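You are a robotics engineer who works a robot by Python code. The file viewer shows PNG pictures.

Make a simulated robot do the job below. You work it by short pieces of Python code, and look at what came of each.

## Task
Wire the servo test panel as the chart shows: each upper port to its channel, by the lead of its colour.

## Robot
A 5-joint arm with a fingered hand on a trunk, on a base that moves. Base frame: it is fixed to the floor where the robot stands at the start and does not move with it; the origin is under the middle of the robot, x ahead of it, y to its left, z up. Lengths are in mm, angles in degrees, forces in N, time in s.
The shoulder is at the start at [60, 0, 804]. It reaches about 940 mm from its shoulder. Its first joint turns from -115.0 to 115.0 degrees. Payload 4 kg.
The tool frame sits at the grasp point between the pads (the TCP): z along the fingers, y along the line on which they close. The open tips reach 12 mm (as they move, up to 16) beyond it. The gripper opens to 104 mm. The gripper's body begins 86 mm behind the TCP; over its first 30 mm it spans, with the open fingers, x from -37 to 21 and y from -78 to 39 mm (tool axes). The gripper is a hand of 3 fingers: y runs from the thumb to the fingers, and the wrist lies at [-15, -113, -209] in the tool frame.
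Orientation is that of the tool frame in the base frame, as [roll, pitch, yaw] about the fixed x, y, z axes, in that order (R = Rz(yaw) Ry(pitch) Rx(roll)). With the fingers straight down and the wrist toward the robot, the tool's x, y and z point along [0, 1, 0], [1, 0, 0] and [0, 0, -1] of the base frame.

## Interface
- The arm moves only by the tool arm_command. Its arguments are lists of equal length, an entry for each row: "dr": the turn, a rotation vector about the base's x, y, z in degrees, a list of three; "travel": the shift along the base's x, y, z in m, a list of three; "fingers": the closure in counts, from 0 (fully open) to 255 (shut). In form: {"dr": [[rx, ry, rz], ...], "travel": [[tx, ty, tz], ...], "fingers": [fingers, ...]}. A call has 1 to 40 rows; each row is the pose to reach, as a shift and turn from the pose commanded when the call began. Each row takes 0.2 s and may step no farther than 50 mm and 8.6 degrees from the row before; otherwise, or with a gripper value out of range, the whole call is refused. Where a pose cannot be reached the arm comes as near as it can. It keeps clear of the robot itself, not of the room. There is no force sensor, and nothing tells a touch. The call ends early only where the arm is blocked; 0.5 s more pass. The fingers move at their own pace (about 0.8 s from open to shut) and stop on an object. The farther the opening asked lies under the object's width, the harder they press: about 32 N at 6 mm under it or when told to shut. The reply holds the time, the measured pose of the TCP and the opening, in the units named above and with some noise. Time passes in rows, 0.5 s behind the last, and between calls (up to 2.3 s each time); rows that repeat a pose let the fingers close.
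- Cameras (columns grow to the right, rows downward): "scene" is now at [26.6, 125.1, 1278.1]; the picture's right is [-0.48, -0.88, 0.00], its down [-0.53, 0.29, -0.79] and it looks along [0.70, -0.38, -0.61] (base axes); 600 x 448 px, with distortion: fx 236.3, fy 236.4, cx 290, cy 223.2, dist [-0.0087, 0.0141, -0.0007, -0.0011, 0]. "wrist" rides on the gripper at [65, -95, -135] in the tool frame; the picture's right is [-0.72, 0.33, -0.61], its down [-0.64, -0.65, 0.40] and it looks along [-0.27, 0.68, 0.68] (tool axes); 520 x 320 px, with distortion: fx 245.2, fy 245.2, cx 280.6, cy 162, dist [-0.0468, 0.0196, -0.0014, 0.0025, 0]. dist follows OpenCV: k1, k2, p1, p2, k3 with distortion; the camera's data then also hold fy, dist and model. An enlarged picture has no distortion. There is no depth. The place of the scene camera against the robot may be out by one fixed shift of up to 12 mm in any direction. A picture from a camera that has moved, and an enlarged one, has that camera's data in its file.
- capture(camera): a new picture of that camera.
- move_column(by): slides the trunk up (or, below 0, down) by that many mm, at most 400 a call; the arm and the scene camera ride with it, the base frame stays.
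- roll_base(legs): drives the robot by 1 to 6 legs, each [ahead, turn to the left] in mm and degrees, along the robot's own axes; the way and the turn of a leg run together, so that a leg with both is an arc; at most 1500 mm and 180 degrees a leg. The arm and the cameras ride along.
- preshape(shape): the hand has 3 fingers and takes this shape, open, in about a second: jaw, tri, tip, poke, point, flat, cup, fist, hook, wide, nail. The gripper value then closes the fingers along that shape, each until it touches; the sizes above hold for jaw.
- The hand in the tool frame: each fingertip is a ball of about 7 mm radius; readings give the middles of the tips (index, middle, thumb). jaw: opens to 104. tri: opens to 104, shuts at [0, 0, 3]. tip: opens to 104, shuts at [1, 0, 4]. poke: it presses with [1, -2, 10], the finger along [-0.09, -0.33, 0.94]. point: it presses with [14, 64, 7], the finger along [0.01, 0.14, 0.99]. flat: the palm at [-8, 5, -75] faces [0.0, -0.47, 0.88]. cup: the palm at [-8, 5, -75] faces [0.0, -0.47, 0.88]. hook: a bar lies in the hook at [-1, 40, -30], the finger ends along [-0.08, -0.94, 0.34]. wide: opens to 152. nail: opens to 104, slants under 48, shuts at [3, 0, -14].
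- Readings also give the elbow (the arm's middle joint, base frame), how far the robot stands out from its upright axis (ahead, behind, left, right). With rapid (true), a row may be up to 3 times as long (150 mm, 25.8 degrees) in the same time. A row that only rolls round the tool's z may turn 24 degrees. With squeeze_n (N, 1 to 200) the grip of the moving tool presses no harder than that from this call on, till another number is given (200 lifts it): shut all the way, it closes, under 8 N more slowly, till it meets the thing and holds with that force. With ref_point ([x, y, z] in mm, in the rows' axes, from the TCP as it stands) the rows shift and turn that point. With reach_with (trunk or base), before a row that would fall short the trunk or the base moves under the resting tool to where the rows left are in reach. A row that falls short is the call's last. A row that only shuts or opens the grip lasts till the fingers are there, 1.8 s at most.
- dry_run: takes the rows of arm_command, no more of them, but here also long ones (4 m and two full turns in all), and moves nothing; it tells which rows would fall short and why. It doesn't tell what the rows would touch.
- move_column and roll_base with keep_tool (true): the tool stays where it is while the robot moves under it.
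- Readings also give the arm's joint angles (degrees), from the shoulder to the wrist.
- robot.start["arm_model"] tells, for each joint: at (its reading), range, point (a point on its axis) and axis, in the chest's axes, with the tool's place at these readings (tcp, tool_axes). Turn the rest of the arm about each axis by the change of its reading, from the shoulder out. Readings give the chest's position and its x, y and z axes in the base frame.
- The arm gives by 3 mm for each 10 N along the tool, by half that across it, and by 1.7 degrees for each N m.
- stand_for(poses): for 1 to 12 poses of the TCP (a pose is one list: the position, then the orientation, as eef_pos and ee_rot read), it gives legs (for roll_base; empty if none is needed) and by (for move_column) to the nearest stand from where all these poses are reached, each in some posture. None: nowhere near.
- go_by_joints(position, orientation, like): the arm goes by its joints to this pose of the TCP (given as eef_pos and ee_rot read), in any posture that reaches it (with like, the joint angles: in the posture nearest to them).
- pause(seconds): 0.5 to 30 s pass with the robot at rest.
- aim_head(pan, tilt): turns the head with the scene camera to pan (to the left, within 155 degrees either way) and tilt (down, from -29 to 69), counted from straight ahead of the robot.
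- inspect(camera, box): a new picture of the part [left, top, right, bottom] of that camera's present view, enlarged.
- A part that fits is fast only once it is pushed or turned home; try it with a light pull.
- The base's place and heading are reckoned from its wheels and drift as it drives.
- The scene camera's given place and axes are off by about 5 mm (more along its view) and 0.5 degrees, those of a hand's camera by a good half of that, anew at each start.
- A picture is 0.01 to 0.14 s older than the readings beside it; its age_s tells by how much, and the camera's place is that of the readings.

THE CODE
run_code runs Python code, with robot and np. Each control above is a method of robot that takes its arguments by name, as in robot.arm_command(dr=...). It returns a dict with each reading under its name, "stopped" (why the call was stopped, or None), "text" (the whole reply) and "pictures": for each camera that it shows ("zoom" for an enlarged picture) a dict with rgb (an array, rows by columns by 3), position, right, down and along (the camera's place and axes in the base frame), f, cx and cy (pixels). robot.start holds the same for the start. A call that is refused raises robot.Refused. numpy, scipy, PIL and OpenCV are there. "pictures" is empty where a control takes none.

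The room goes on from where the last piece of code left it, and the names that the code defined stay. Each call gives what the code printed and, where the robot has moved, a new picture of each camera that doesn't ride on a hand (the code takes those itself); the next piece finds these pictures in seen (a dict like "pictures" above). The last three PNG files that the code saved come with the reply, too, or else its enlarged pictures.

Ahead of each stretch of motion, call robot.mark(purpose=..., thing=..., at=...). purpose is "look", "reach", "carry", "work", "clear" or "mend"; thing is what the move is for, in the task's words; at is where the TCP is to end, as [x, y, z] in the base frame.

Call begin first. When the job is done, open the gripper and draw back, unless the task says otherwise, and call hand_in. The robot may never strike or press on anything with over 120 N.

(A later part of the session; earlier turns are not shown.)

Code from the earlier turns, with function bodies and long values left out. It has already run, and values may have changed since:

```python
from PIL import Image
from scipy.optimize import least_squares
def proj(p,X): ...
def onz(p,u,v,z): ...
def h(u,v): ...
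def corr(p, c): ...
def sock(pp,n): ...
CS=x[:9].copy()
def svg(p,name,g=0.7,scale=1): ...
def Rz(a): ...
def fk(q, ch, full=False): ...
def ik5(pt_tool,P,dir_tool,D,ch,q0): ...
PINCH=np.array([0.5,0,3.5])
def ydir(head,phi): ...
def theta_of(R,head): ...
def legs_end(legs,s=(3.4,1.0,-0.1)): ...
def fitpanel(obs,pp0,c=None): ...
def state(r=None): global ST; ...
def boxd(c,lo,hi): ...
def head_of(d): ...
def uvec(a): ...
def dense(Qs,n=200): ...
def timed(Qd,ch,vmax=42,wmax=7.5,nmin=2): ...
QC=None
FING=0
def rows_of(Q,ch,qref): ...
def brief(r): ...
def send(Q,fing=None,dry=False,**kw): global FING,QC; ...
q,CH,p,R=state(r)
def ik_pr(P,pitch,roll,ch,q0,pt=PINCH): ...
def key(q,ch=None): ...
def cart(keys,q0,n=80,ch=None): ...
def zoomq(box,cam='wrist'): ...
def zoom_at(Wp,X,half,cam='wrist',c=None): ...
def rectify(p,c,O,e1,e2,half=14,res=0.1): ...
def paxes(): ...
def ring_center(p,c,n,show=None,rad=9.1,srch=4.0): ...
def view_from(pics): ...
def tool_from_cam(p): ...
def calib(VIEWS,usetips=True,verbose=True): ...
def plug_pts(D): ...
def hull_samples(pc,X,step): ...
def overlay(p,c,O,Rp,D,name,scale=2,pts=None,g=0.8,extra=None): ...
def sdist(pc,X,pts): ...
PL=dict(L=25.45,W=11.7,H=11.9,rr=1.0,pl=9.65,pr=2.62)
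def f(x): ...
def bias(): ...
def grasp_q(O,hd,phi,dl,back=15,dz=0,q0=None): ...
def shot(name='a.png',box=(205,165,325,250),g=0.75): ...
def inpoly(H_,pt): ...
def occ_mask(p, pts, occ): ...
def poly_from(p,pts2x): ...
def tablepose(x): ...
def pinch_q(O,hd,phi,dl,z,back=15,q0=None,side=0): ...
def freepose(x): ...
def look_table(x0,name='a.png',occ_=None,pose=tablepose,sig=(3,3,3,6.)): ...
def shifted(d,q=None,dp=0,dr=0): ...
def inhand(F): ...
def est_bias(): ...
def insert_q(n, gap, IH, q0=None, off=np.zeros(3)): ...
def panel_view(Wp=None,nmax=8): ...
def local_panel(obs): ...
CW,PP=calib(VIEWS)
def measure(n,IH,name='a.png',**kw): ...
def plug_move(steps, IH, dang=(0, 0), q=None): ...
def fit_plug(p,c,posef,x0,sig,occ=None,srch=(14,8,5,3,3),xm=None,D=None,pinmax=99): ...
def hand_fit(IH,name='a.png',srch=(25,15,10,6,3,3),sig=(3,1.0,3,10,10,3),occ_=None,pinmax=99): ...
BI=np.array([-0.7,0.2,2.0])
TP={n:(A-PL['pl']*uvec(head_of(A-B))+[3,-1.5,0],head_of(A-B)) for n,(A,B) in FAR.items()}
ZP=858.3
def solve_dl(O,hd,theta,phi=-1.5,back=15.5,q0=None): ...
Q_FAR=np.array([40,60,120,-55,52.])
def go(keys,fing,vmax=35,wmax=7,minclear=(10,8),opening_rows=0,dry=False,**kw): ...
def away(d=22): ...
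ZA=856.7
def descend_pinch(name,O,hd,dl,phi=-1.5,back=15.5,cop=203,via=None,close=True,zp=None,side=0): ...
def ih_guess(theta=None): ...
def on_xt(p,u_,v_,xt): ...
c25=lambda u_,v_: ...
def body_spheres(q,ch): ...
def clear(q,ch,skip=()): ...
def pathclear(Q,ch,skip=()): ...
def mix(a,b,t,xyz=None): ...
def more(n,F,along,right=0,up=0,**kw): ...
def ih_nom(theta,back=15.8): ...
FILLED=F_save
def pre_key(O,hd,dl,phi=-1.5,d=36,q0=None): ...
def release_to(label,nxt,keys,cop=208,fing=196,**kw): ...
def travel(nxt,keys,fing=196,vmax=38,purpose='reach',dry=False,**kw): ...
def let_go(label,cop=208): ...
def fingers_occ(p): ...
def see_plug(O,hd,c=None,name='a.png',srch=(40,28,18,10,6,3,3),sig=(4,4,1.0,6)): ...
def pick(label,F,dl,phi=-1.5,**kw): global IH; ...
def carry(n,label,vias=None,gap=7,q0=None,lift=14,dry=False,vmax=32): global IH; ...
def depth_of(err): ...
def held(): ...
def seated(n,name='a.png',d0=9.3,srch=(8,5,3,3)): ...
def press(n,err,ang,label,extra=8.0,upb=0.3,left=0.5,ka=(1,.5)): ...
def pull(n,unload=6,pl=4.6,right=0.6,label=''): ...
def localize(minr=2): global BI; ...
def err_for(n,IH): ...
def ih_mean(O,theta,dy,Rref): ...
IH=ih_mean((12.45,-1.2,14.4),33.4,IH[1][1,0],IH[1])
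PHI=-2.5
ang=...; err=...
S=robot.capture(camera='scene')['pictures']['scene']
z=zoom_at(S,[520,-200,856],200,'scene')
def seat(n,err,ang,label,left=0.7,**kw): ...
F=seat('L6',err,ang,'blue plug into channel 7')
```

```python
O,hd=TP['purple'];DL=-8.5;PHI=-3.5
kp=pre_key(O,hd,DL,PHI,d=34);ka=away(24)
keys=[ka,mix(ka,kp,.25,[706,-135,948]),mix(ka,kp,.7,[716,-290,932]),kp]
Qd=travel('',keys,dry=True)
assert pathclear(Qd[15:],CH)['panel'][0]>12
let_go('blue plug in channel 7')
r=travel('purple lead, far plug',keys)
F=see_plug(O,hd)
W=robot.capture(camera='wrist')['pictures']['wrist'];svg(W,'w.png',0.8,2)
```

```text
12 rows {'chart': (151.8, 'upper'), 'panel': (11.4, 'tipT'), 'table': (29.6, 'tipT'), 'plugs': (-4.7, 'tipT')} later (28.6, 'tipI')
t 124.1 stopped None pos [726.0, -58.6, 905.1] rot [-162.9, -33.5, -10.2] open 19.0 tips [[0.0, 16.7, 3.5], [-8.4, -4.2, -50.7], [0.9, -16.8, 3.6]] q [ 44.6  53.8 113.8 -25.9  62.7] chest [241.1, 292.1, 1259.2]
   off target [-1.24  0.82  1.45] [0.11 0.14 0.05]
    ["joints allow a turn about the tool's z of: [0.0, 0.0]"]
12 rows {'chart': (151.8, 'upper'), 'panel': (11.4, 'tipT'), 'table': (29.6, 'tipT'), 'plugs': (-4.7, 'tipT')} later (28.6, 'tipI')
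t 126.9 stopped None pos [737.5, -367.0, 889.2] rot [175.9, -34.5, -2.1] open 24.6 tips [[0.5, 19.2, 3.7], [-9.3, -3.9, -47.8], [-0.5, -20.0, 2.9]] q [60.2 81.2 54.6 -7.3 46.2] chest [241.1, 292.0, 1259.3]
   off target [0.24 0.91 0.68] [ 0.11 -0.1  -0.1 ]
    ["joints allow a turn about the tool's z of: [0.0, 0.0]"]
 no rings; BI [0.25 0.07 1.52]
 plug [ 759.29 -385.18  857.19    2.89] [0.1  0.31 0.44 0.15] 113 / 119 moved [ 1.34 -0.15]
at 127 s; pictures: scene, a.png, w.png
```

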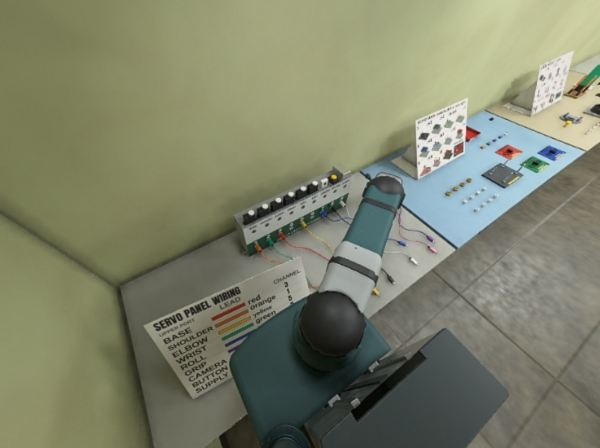

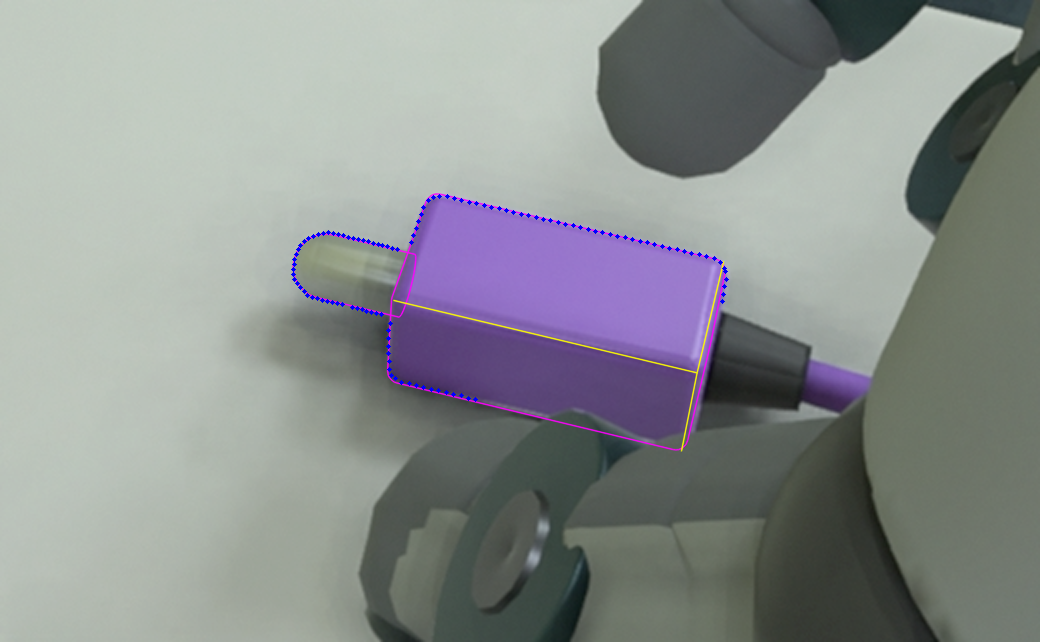

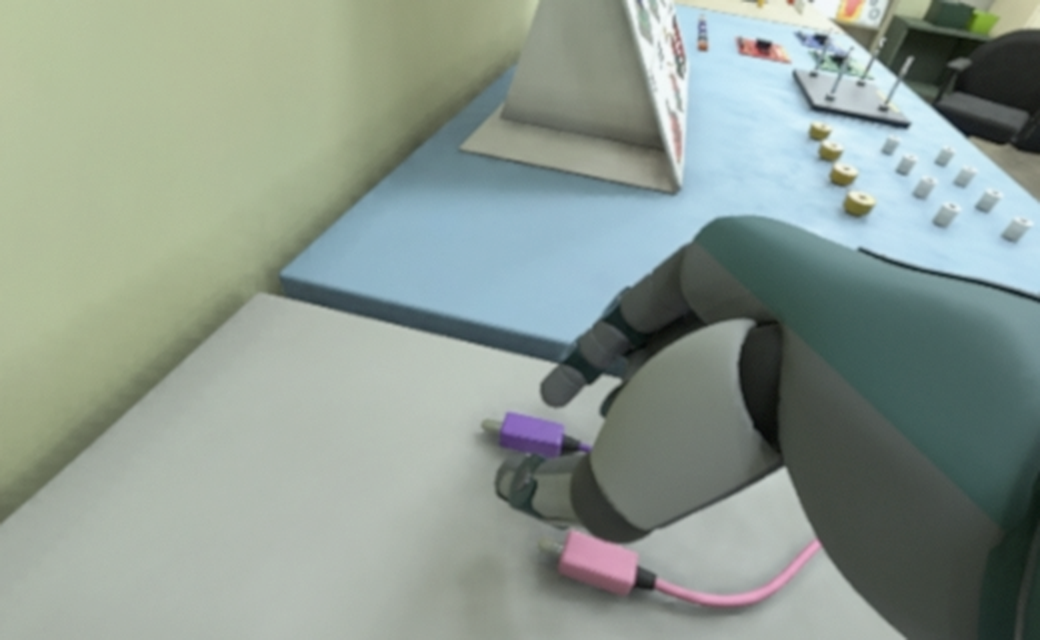

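```python
F=pick('purple lead, far plug',F,DL,phi=PHI,zp=ZP+0.3);Image.open('a.png').save('b.png')
assert held()
F,err,ang=carry('L3','purple lead, far plug to channel 4',vias=[(.1,[715,-350,925]),(.35,[700,-210,965]),(.65,[700,-50,960]),(.92,[706,85,940])],q0=np.array([30,49,129,-30,78.]),vmax=34)
S=robot.capture(camera='scene')['pictures']['scene']
z=zoom_at(S,[520,-200,856],240,'scene');svg(z,'s.png',0.75,2)
```

```text
theta 35.7 dl -8.5 [60.6  90.12 41.38 -3.89 47.37]
{'chart': (135.0, 'upper'), 'panel': (48.0, 'cam'), 'table': (2.2, 'tipT'), 'plugs': (121.1, 'wrist')}
t 129.3 stopped None pos [740.2, -386.8, 861.5] rot [175.4, -35.6, -2.7] open 17.7 tips [[1.1, 13.2, 3.5], [-8.4, -4.9, -55.1], [1.3, -11.2, 2.3]] q [60.6 90.  41.6 -4.1 47.3] chest [241.0, 292.2, 1259.3]
   off target [-0.94 -1.16  1.88] [-0.23  0.06  0.23]
    ["joints allow a turn about the tool's z of: [0.0, 0.0]"]
 fit d [-1.29 -0.62  0.95 -6.57 -0.59  1.84] sd [0.06 0.23 0.31 1.1  0.57 0.43] 100 / 102 | in hand O [11.03 -1.24 13.11] axis [ 0.82 -0.12  0.57] theta 34.8 tips [[-15.3, -12.8, 1.6], [-12.9, 11.4, 3.9]]
 tip gap 24.4
20 rows {'chart': (85.1, 'fore'), 'panel': (24.0, 'tipT'), 'table': (-0.9, 'tipT'), 'plugs': (17.0, 'pip')}
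t 134.0 stopped None pos [709.0, 105.4, 904.5] rot [-146.2, -26.2, -22.4] open 12.2 tips [[0.9, 12.6, 4.1], [-7.6, -2.2, -59.3], [2.5, -9.2, 1.3]] q [ 30.5  47.4 129.1 -23.   83.8] chest [241.1, 292.1, 1259.2]
   off target [0.   0.52 1.64] [-0.14  0.14  0.14]
    ["joints allow a turn about the tool's z of: [20.0, 0.0]"]
 fit d [ 0.31 -0.69 -1.01  1.81  1.27 -1.84] sd [0.06 0.23 0.38 1.2  0.58 0.4 ] 99 / 99 | in hand O [10.66 -0.05 14.41] axis [ 0.81 -0.09  0.59] theta 36.0 tips [[-15.0, -11.4, 2.3], [-13.5, 10.2, 6.0]]
 rings ['U3', 'U4', 'L3', 'L5'] shift [ 0.02  1.08 -0.03 -0.01  0.02 -0.08] 
 TIP along -7.07 right 0.65 up -2.94 | axis right 0.9 up -2.0
at 136 s; pictures: scene, b.png, a.png, s.png
```

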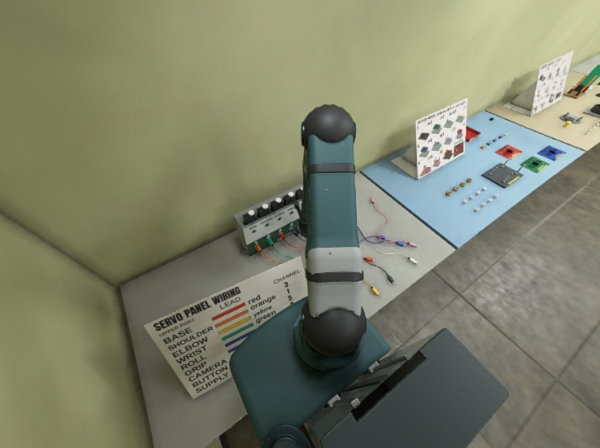

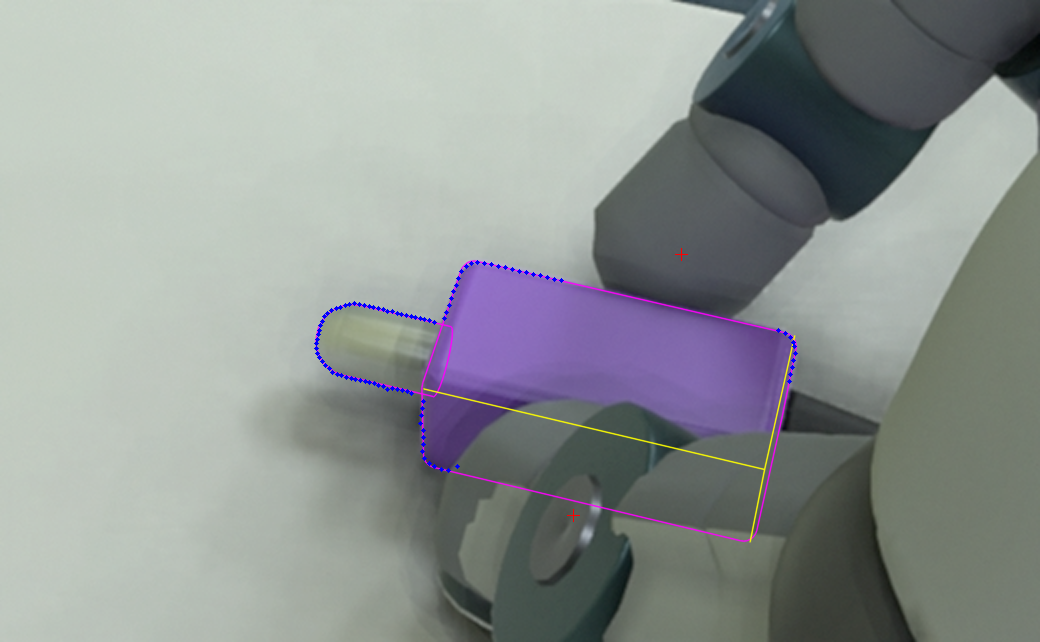

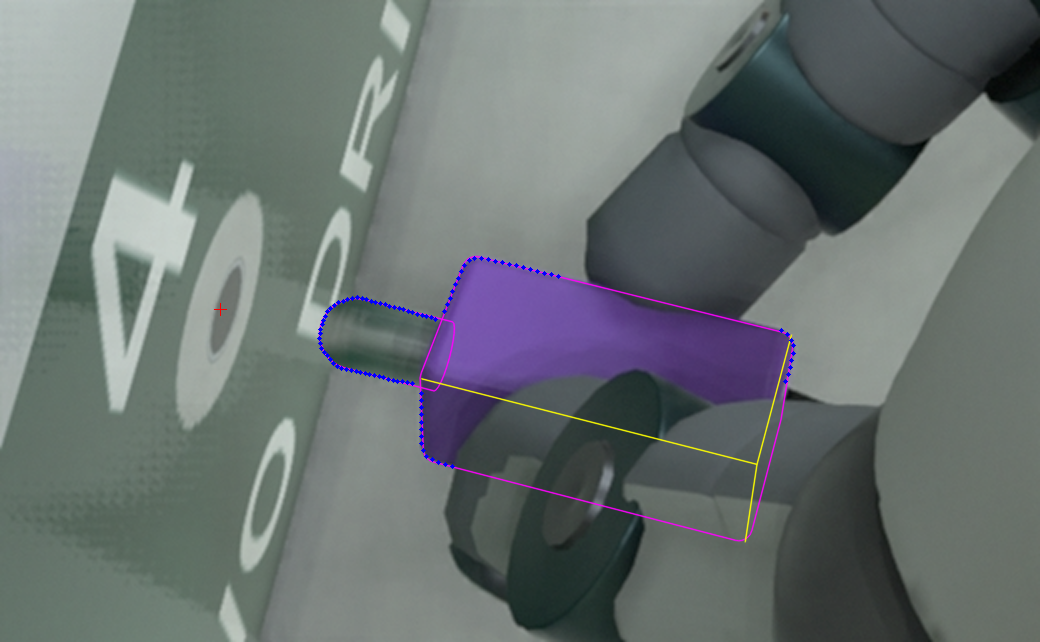

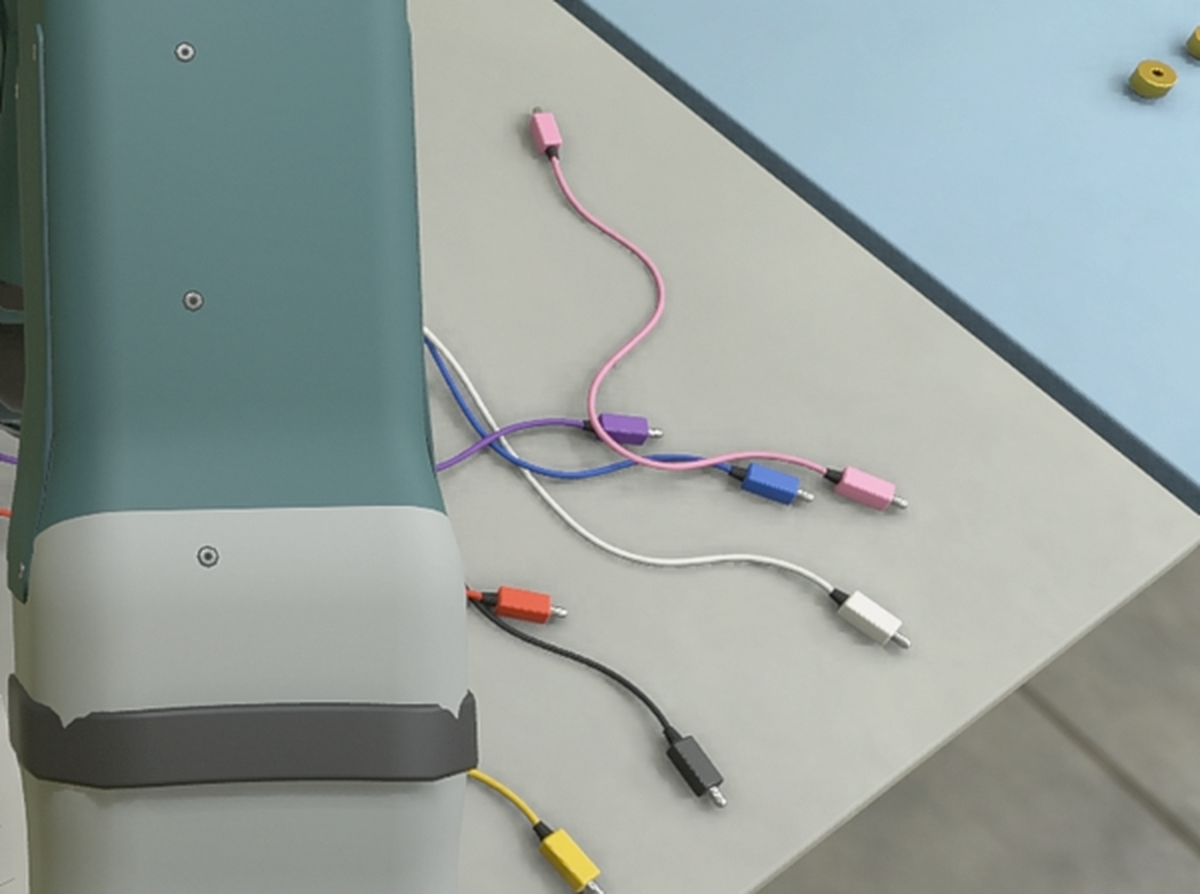

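```python
def refine(n,err,ang,fwd=1.5,ka=(1,.6)):
    global IH
    send(plug_move([(fwd*.5,-err[1]*.6,(0.3-err[2])*.6),(fwd,-err[1],0.3-err[2])],IH,dang=(-ang[0]*ka[0],-ang[1]*ka[1])),255)
    F,err,ang=measure(n,IH,srch=(14,8,5,3,3),sig=(3,1,1.5,4,4,4));IH=inhand(F)
    return F,err,ang
F,err,ang=refine('L3',err,ang)
```

```text
t 139.2 stopped None pos [709.3, 105.8, 906.1] rot [-146.7, -27.9, -21.6] open 12.2 tips [[0.9, 12.6, 4.1], [-7.6, -2.2, -59.3], [2.5, -9.2, 1.3]] q [ 30.3  47.4 129.8 -25.2  83.2] chest [241.1, 292.1, 1259.2]
   off target [-1.08  0.53  0.52] [-0.02 -0.06 -0.22]
    ["joints allow a turn about the tool's z of: [20.0, 0.0]"]
 fit d [-0.16 -0.25 -0.28  0.67  2.88  0.2 ] sd [0.08 0.26 0.41 1.26 0.68 0.48] 88 / 89 | in hand O [ 9.93  0.19 15.15] axis [ 0.78 -0.09  0.63] theta 38.9 tips [[-15.0, -11.1, 2.8], [-13.6, 10.6, 6.3]]
 rings ['U3', 'U4', 'L3', 'L5'] shift [-1.18  0.02  0.47 -0.03  0.1   0.03] 
 TIP along -5.59 right -0.89 up -1.29 | axis right -1.3 up -3.3
at 140 s; pictures: scene, a.png
```

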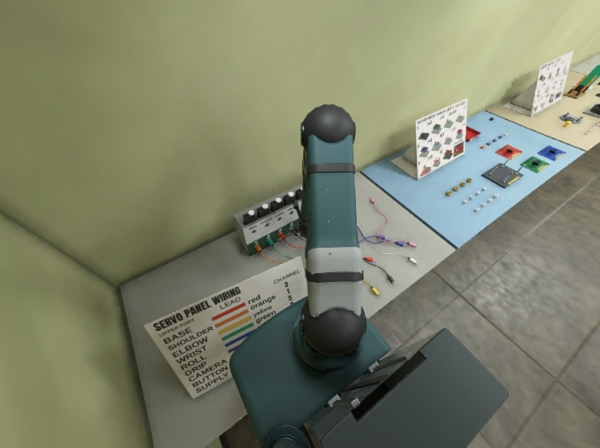

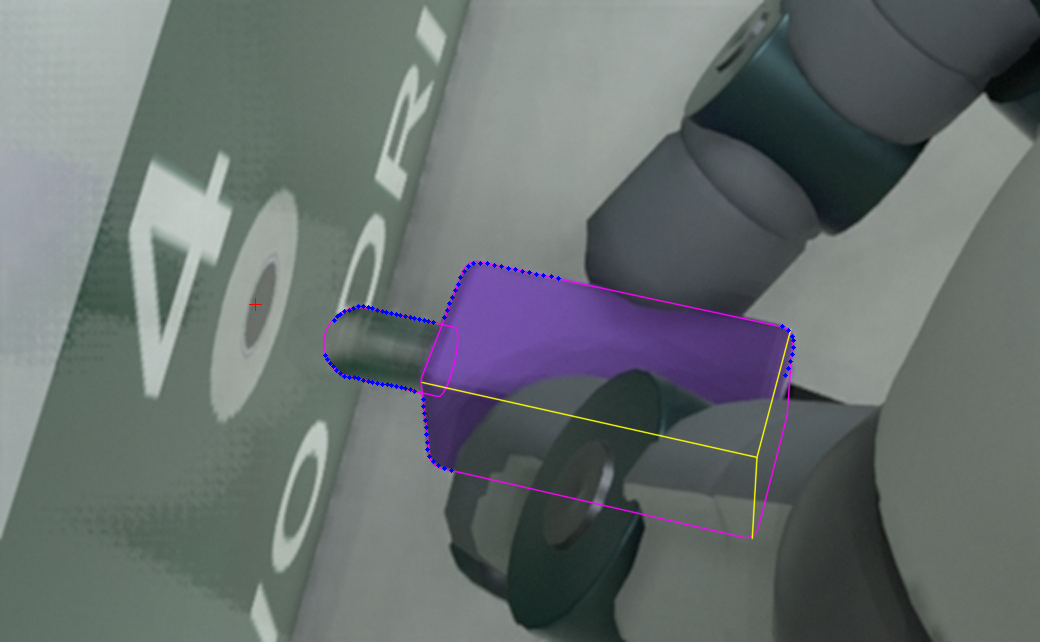

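```python
F,err,ang=measure('L3',IH,name='b.png',srch=(14,8,5,3,3),sig=(3,1,1.5,4,4,4));IH=inhand(F)
assert abs(err[1])<4 and abs(err[2])<4
gap=-err[0]
robot.mark(purpose='work',thing='purple plug into channel 4',at=(fk(QC,CH)[0]+[22,0,0]).round().tolist())
steps=[(a_,-err[1]+0.1,0.45-err[2]) for a_ in (gap*.35,gap*.7,gap+1,gap+3.5,gap+6)]
r=send(plug_move(steps,IH,dang=(-ang[0]+.3,-ang[1]*.85)),255)
F,err,ang=measure('L3',IH,pinmax=3.5,srch=(14,8,5,3,3),sig=(2,.7,1,3,4,3));svg(F['pic'],'c.png',0.75,2)
```

```text
fit d [-0.18  0.16  0.27 -0.49  1.63 -0.09] sd [0.1  0.28 0.41 1.18 0.64 0.47] 87 / 87 | in hand O [ 9.67  0.07 15.14] axis [ 0.76 -0.09  0.65] theta 40.5 tips [[-14.9, -11.3, 2.4], [-13.6, 10.4, 6.1]]
 rings ['U3', 'U4', 'L3', 'L5'] shift [-1.18  0.03  0.49 -0.03  0.12  0.04] 
 TIP along -5.80 right -1.20 up -1.62 | axis right -2.0 up -4.8
t 145.2 stopped None pos [719.4, 106.1, 907.4] rot [-145.1, -31.8, -24.5] open 10.8 tips [[1.3, 12.1, 3.2], [-7.6, -2.2, -59.3], [1.5, -9.8, 2.1]] q [ 29.6  48.9 130.2 -30.9  86.5] chest [240.7, 292.1, 1259.2]
   off target [-2.24  0.62  1.62] [-0.07 -0.11 -0.01]
    ["joints allow a turn about the tool's z of: [10.0, 0.0]"]
 fit d [-1.   -0.    0.05 -0.13  2.18 -0.82] sd [0.1  0.27 0.4  1.44 1.07 0.73] 46 / 50 | in hand O [ 8.59  0.39 14.89] axis [ 0.73 -0.07  0.68] theta 42.7 tips [[-14.1, -10.8, 3.3], [-13.1, 11.0, 4.9]]
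 rings ['U3', 'U4', 'L3', 'L5'] shift [ 1.02 -0.53  0.21 -0.1   0.01  0.07] 
 TIP along 3.22 right -0.04 up 0.45 | axis right -0.1 up -2.8
at 145 s; pictures: scene, b.png, a.png, c.png
```

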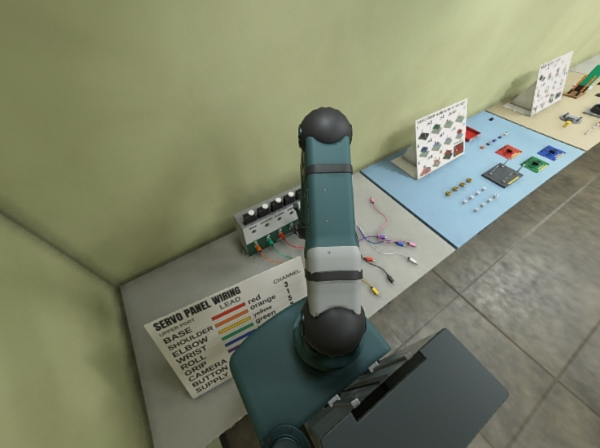

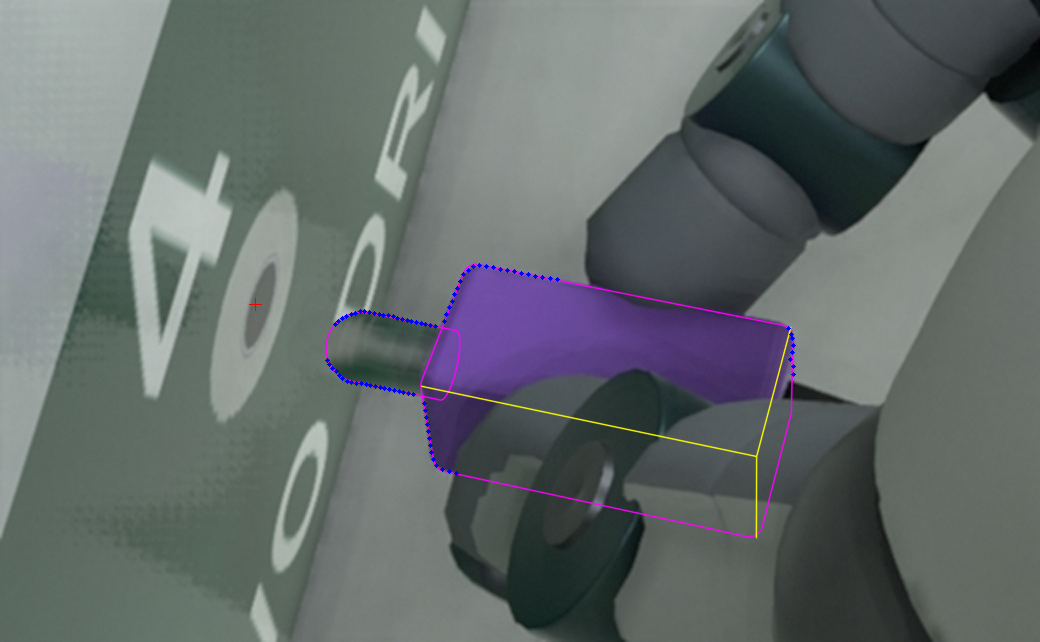

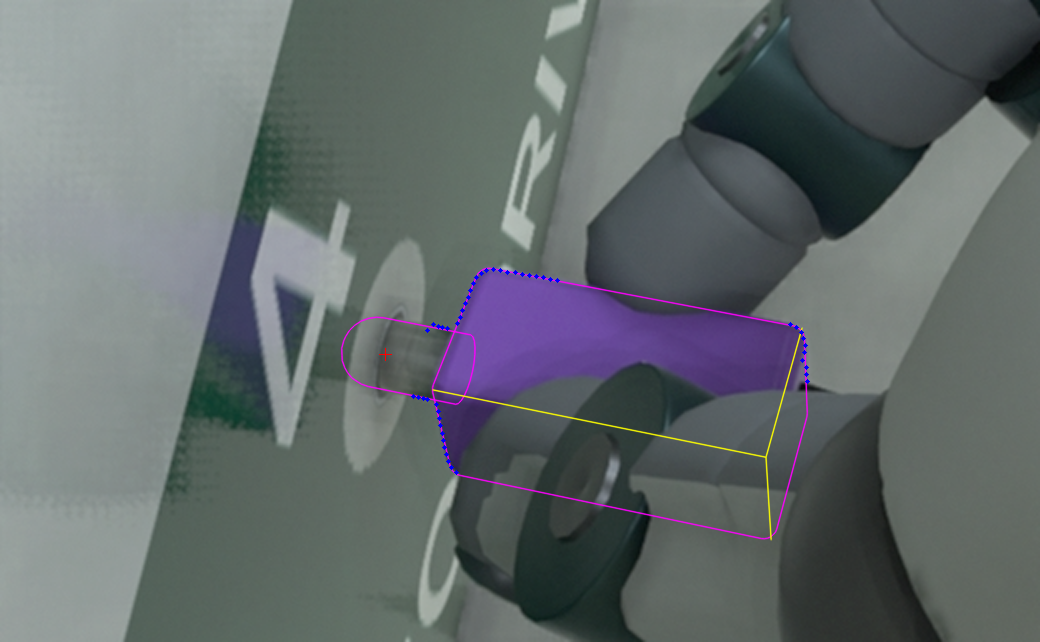

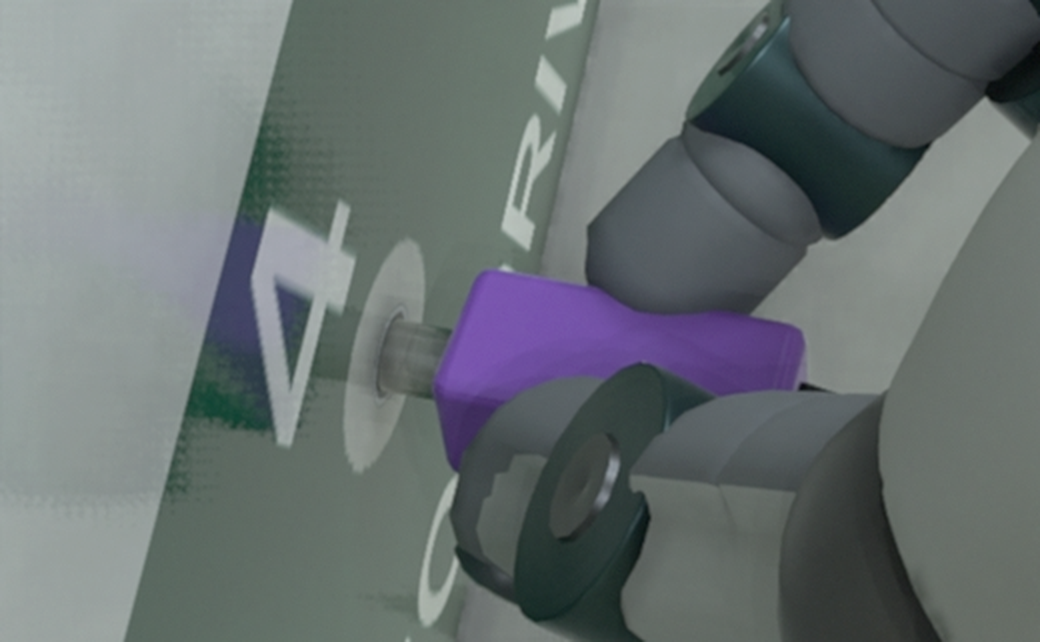

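```python
IH=inhand(F)
r=send(plug_move([(1.5,-.2,-.8),(4,-.4,-1.1),(6.5,-.6,-1.1),(9,-.7,-1.1),(11.4,-.7,-1.1)],IH),255)
F=seated('L3','b.png')
if F['x'][0]>8.95 and F['inl']>0.8*F['n']: F=pull('L3',label='purple plug in channel 4',right=1.1)
```

```text
t 146.5 stopped None pos [725.8, 106.7, 906.8] rot [-144.6, -31.3, -24.9] open 10.3 tips [[0.0, 12.5, 3.6], [-7.6, -2.2, -59.3], [0.9, -9.7, 2.3]] q [ 29.   49.2 128.6 -29.   87.3] chest [237.8, 292.2, 1260.4]
   off target [-7.21  0.18  2.14] [-0.06  0.15 -0.12]
    ["joints allow a turn about the tool's z of: [10.0, 0.0]"]
 SEATED L3 depth 9.23 [0.02 0.17 1.4  0.39 0.46] 51 / 52 axis right -0.6 up -0.1 cam bias [-5.19 -0.45  1.18]
t 147.2 stopped None pos [725.9, 106.9, 906.7] rot [-144.7, -31.5, -24.8] open 10.2 tips [[1.2, 11.7, 3.7], [-7.6, -2.2, -59.3], [1.5, -8.6, 2.5]] q [ 29.2  49.2 129.  -29.7  87.1] chest [239.9, 292.9, 1259.1]
   off target [-1.16  1.65  2.03] [ 0.14  0.02 -0.09]
    ["joints allow a turn about the tool's z of: [10.0, 0.0]"]
t 148.0 stopped None pos [723.6, 107.0, 906.1] rot [-144.8, -31.8, -24.9] open 9.2 tips [[0.1, 12.9, 3.6], [-8.3, -3.7, -57.1], [1.8, -10.8, 3.0]] q [ 29.4  49.2 129.6 -30.5  86.9] chest [240.4, 292.9, 1259.1]
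   off target [1.14 1.89 1.42] [ 0.16 -0.21 -0.25]
    ["joints allow a turn about the tool's z of: [10.0, 0.0]"]
 SEATED L3 depth 9.20 [-0.07  0.14  1.38 -0.61 -0.86] 57 / 59 axis right 1.1 up 0.1 cam bias [1.68 1.26 1.52]
at 148 s; pictures: scene, b.png, a.png
```

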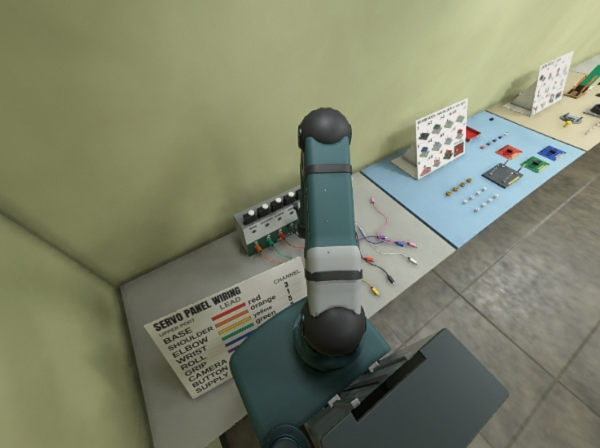

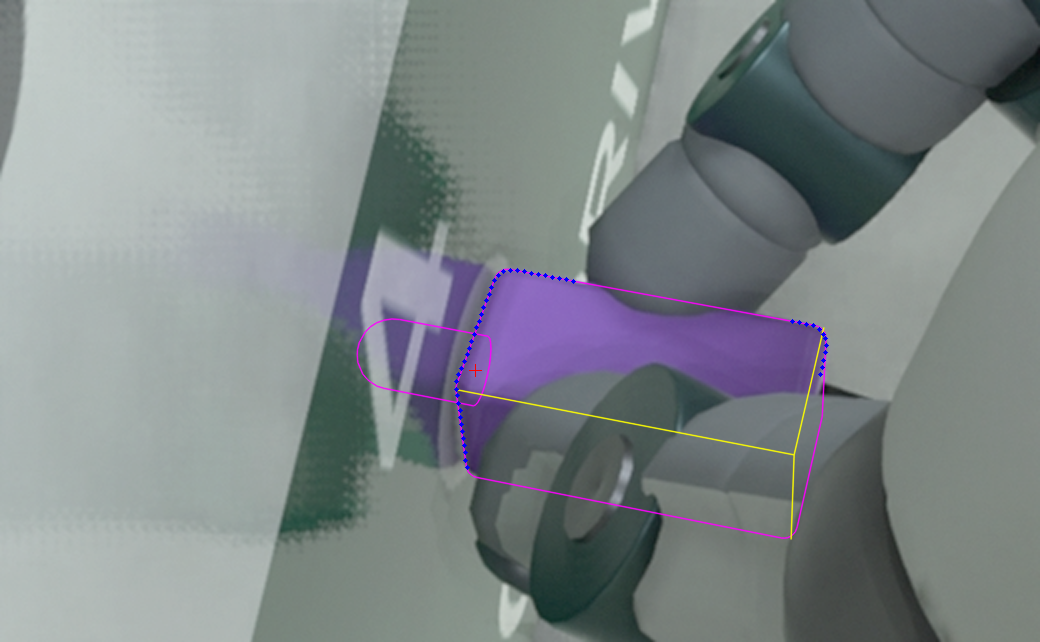

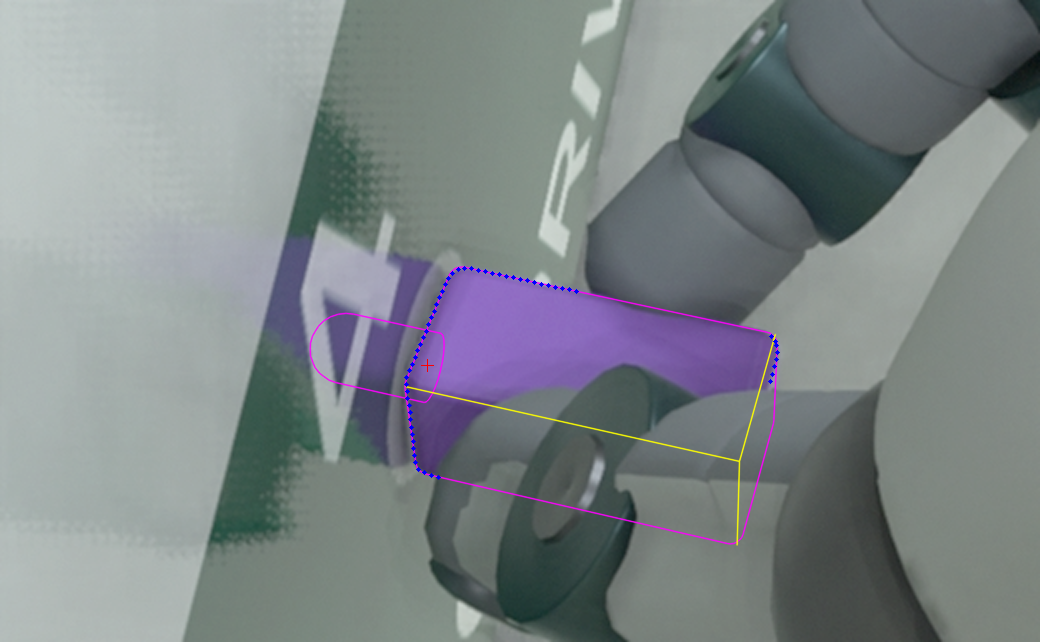

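```python
FILLED.add('L3')
def scene_reg(names=None):
    S=robot.capture(camera='scene')['pictures']['scene'];obs=[]
    for n in names or [a_+str(i) for a_ in 'UL' for i in range(9)]:
        if n in FILLED: continue
        z=zoom_at(S,sock(PP,n),20,'scene',c=CS)
        if z is None: continue
        rc=ring_center(z,CS,n,srch=5.5)
        if rc is not None: obs.append((z,n,*rc[0]))
    def f(x):
        c=CS+np.r_[x[:3],0,0,0,x[3:]];out=[]
        for p,n,u_,v_ in obs: out+=list((proj(corr(p,c),sock(PP,n))[0]-(u_,v_))/0.7)
        return np.r_[out,x[:3]/4,x[3:]/0.15]
    s=least_squares(f,np.zeros(6),loss='soft_l1');print(' scene reg',[o[1] for o in obs],s.x)
    return S,CS+np.r_[s.x[:3],0,0,0,s.x[3:]]
S,cs=scene_reg()
pcz=corr(z,cs)
A=onz(pcz,*h(537,108),ZA);B=onz(pcz,*h(555,158),ZA);print(A,B,head_of(A-B))
def scene_plug(S,cs,O,hd,name='a.png'):
    k=zoom_at(S,np.array([O[0],O[1],ZA])-9*uvec(hd),40,'scene',c=cs)
    F=fit_plug(k,cs,tablepose,[O[0],O[1],ZA,hd],np.array([5,5,.1,8.]),None,srch=(6,4,3,2,1.5,1.5))
    print(' scene plug',F['x'],F['sd'],F['inl'],F['n'])
    if name: overlay(k,cs,F['O'],F['R'],PL,name,pts=F['pts'])
    return F
hd=head_of(A-B);Fx=scene_plug(S,cs,A-9*uvec(hd),hd);TP['pink']=(Fx['O'],Fx['x'][3])
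O,hd=TP['pink']
for phi in (-1.5,-3,-5):
    print(phi,[(dl,round(theta_of(fk(pinch_q(O,hd,phi,dl,ZP,15.5,Q_FAR),CH)[1],hd+dl),1)) for dl in (3,0,-3,-6,-9,-12)])
```

```text
scene reg ['U0', 'U1', 'U2', 'U3'] [ 1.44 -1.13  2.1   0.04  0.01  0.05]
[ 729.28 -350.52  856.7 ] [ 692.02 -330.52  856.7 ] -28.225802117346966
 scene plug [ 721.38 -345.73  856.7   -28.73] [0.46 0.5  0.1  1.55] 19 19
Traceback (most recent call last):
  File "code87", line 28, in <module>
    print(phi,[(dl,round(theta_of(fk(pinch_q(O,hd,phi,dl,ZP,15.5,Q_FAR),CH)[1],hd+dl),1)) for dl in (3,0,-3,-6,-9,-12)])
                                     ~~~~~~~^^^^^^^^^^^^^^^^^^^^^^^^^^^
  File "code32", line 4, in pinch_q
    q,e=ik5(PINCH,P-BI,[0,1,0],ydir(hd+dl,phi),CH,QC if q0 is None else q0);assert e<0.1,e
                                                                                   ^^^^^
AssertionError: 9.006571830488294
at 148 s; pictures: a.png
```

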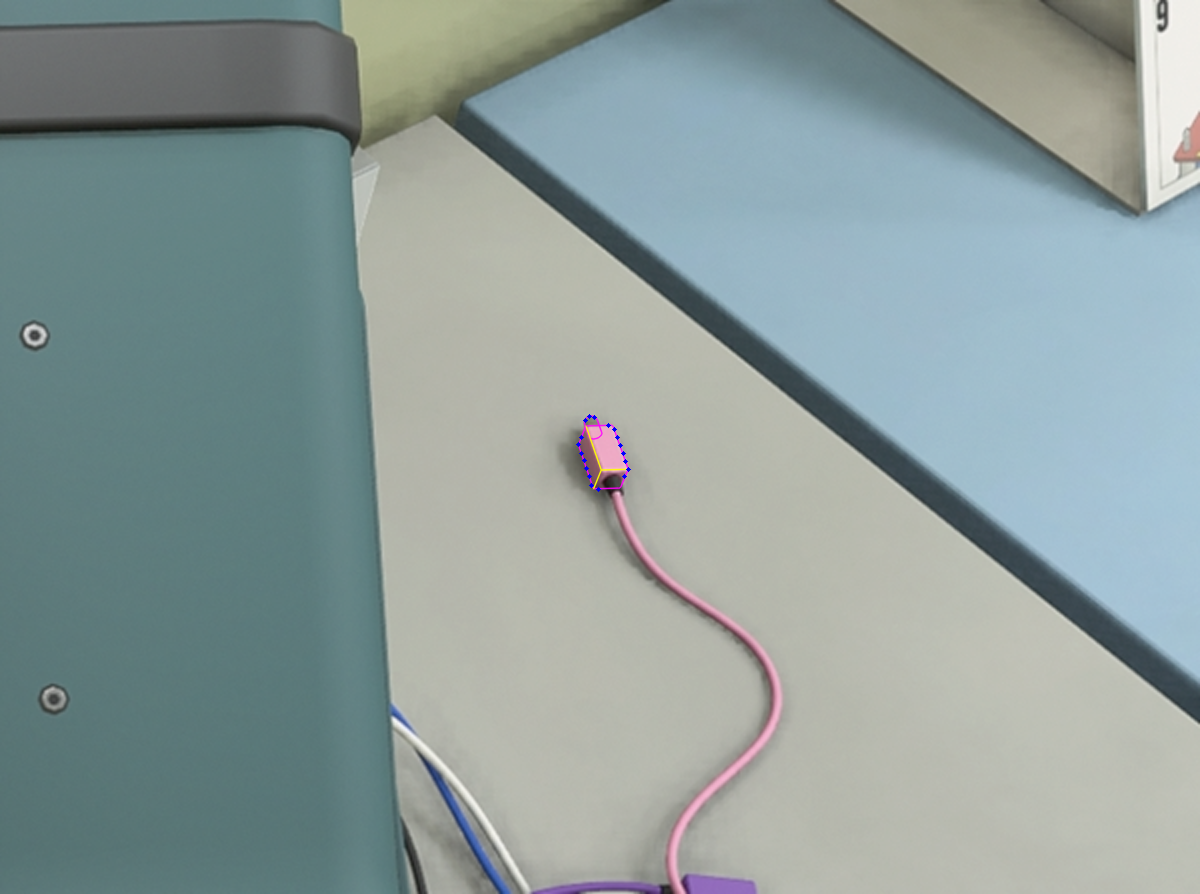

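```python
def options(O,hd,q0,phis=(-1.5,),dls=(-10,-5,0,5,10,15),ch=None):
    for phi in phis:
        out=[]
        for dl in dls:
            P=np.array([O[0],O[1],ZP])-15.5*uvec(hd);q,e=ik5(PINCH,P-BI,[0,1,0],ydir(hd+dl,phi),ch or CH,q0)
            out.append('%d:%.0f'%(dl,theta_of(fk(q,ch or CH)[1],hd+dl)) if e<.1 else '%d:-'%dl)
        print(' phi',phi,' '.join(out))
options(O,hd,Q_FAR,phis=(-1.5,0,2),dls=(8,10,12,14,16,18))
DL=14;PHI=-0.5
qg=pinch_q(O,hd,PHI,DL,ZP,15.5,Q_FAR);print(qg,theta_of(fk(qg,CH)[1],hd+DL),clear(qg,CH))
kp=pre_key(O,hd,DL,PHI,d=34);ka=away(24)
keys=[ka,mix(ka,kp,.2,[702,20,950]),mix(ka,kp,.7,[695,-200,948]),kp]
Qd=travel('',keys,dry=True)
assert pathclear(Qd[15:],CH)['panel'][0]>12
let_go('purple plug in channel 4')
r=travel('pink lead, far plug',keys,fing=190)
F=see_plug(O,hd)
W=robot.capture(camera='wrist')['pictures']['wrist'];svg(W,'w.png',0.8,2)
```

```text
phi -1.5 8:68 10:60 12:54 14:49 16:45 18:41
 phi 0 8:66 10:58 12:52 14:48 16:44 18:40
 phi 2 8:63 10:56 12:50 14:46 16:42 18:38
[ 61.29  80.97  69.2  -28.39  61.33] 48.23232588693337 {'chart': (153.0, 'upper'), 'panel': (68.9, 'cam'), 'table': (-0.9, 'tipT'), 'plugs': (93.4, 'palm')}
15 rows {'chart': (69.8, 'fore'), 'panel': (9.6, 'tipT'), 'table': (29.4, 'tipT'), 'plugs': (-3.1, 'tipT')} later (31.6, 'tipI')
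t 149.3 stopped None pos [721.5, 105.7, 905.2] rot [-145.0, -31.6, -24.7] open 17.5 tips [[-0.7, 17.2, 5.8], [-7.9, -4.2, -52.1], [-0.4, -16.7, 3.2]] q [ 29.5  49.1 129.7 -30.5  86.9] chest [240.1, 292.9, 1259.1]
   off target [-0.96  0.59  0.52] [ 0.09  0.04 -0.16]
    ["joints allow a turn about the tool's z of: [10.0, 0.0]"]
15 rows {'chart': (69.8, 'fore'), 'panel': (9.6, 'tipT'), 'table': (29.4, 'tipT'), 'plugs': (-3.1, 'tipT')} later (31.6, 'tipI')
t 152.8 stopped None pos [699.3, -318.9, 888.8] rot [179.4, -48.2, -14.0] open 27.9 tips [[-0.4, 20.7, 3.6], [-9.3, -3.6, -47.2], [0.2, -21.0, 2.8]] q [ 60.9  74.6  78.2 -30.8  61.5] chest [240.1, 292.8, 1259.1]
   off target [-0.08  0.3   1.98] [ 0.1   0.   -0.08]
    ["joints allow a turn about the tool's z of: [0.0, 0.0]"]
 no rings; BI [ 0.11 -0.02  1.73]
 plug [ 720.22 -345.17  856.82  -28.51] [0.13 0.31 0.4  0.15] 108 / 108 moved [-1.16  0.56]
at 153 s; pictures: scene, a.png, w.png
```

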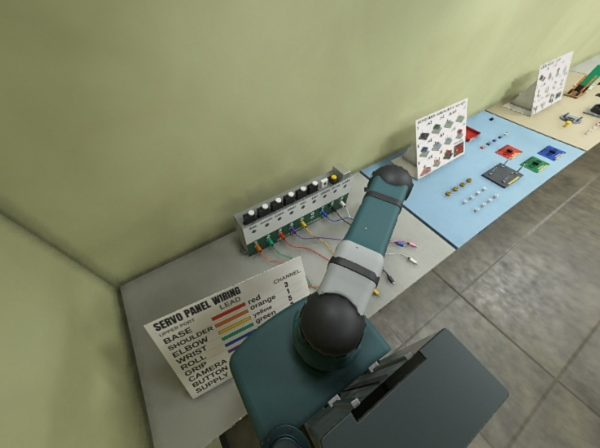

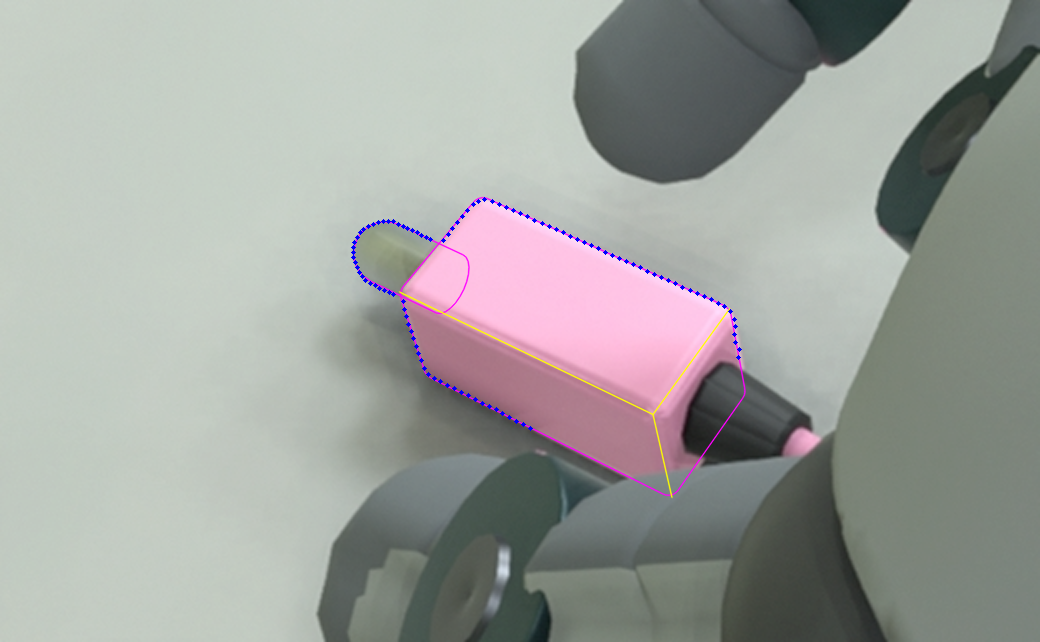

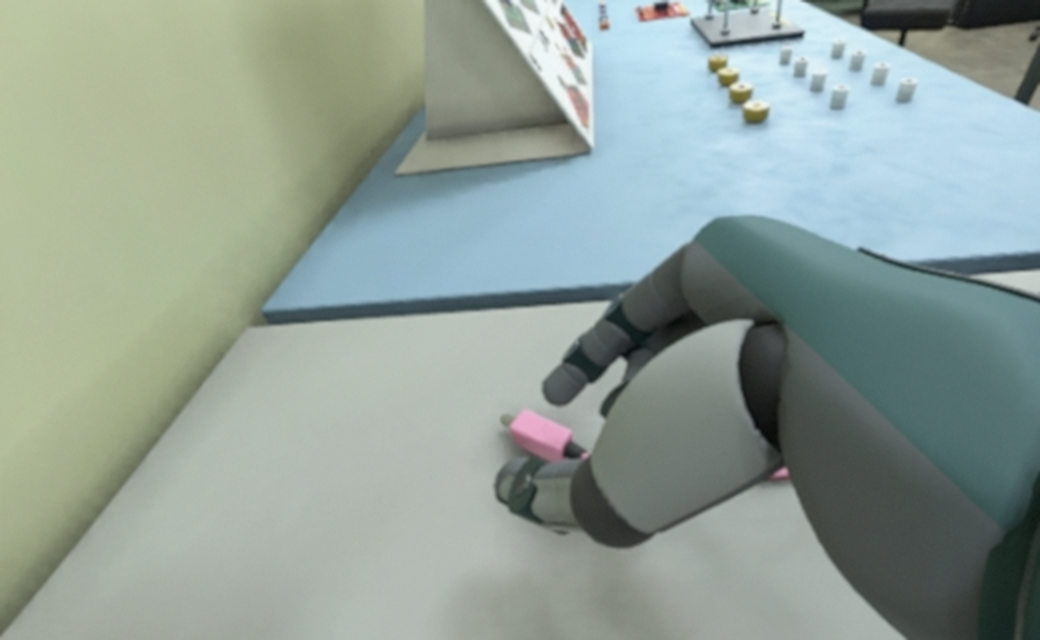

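```python
def descend_pinch(name,O,hd,dl,phi=-1.5,back=15.5,cop=203,via=None,close=True,zp=None,side=0):
    qg=pinch_q(O,hd,phi,dl,zp or ZP,back,side=side);kg=key(qg);print('theta %.1f'%theta_of(fk(qg,CH)[1],hd+dl),'dl %.1f'%dl,qg)
    keys=[key(QC)]+(via if via is not None else [kg+[0,0,13,0,0]])+[kg]
    Qd=cart(keys,QC,50);Q=timed(Qd,CH,vmax=14,wmax=5);print(pathclear(Qd[::5],CH))
    f=np.linspace(FING,cop,3)[1:].round().tolist()+[cop]*(len(Q)-2)
    if close:
        Q=np.vstack([Q,[qg,shifted([0,0,-.5],qg),shifted([0,0,-.7],qg),shifted([0,0,-.7],qg)]]);f=f+[cop+5,220,238,255]
    robot.mark(purpose='reach',thing=name,at=fk(qg,CH)[0].round().tolist())
    return send(Q,f,squeeze_n=6)
F=pick('pink lead, far plug',F,DL,phi=-1,cop=198,back=15.2)
```

```text
theta 48.2 dl 14.0 [ 61.32  80.97  69.46 -28.95  60.85]
{'chart': (154.0, 'upper'), 'panel': (69.2, 'cam'), 'table': (1.8, 'tipT'), 'plugs': (91.4, 'palm')}
t 155.6 stopped None pos [703.1, -336.2, 859.9] rot [178.9, -48.0, -13.8] open 15.9 tips [[0.7, 11.3, 2.5], [-8.7, -3.9, -56.0], [2.2, -13.3, 2.1]] q [ 61.3  80.9  69.4 -28.5  60.9] chest [240.0, 293.2, 1259.1]
   off target [-0.82  0.93  2.07] [ 0.29  0.08 -0.11]
    ["joints allow a turn about the tool's z of: [0.0, 0.0]"]
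 fit d [ 0.66  1.15  2.1  -1.52 -0.92 -3.23] sd [0.29 0.33 0.5  0.7  0.41 0.3 ] 88 / 88 | in hand O [10.81  2.05 15.74] axis [0.66 0.2  0.72] theta 47.4 tips [[-14.4, -12.4, 1.4], [-18.6, 11.8, 3.0]]
 tip gap 24.6
at 156 s; pictures: scene, a.png
```

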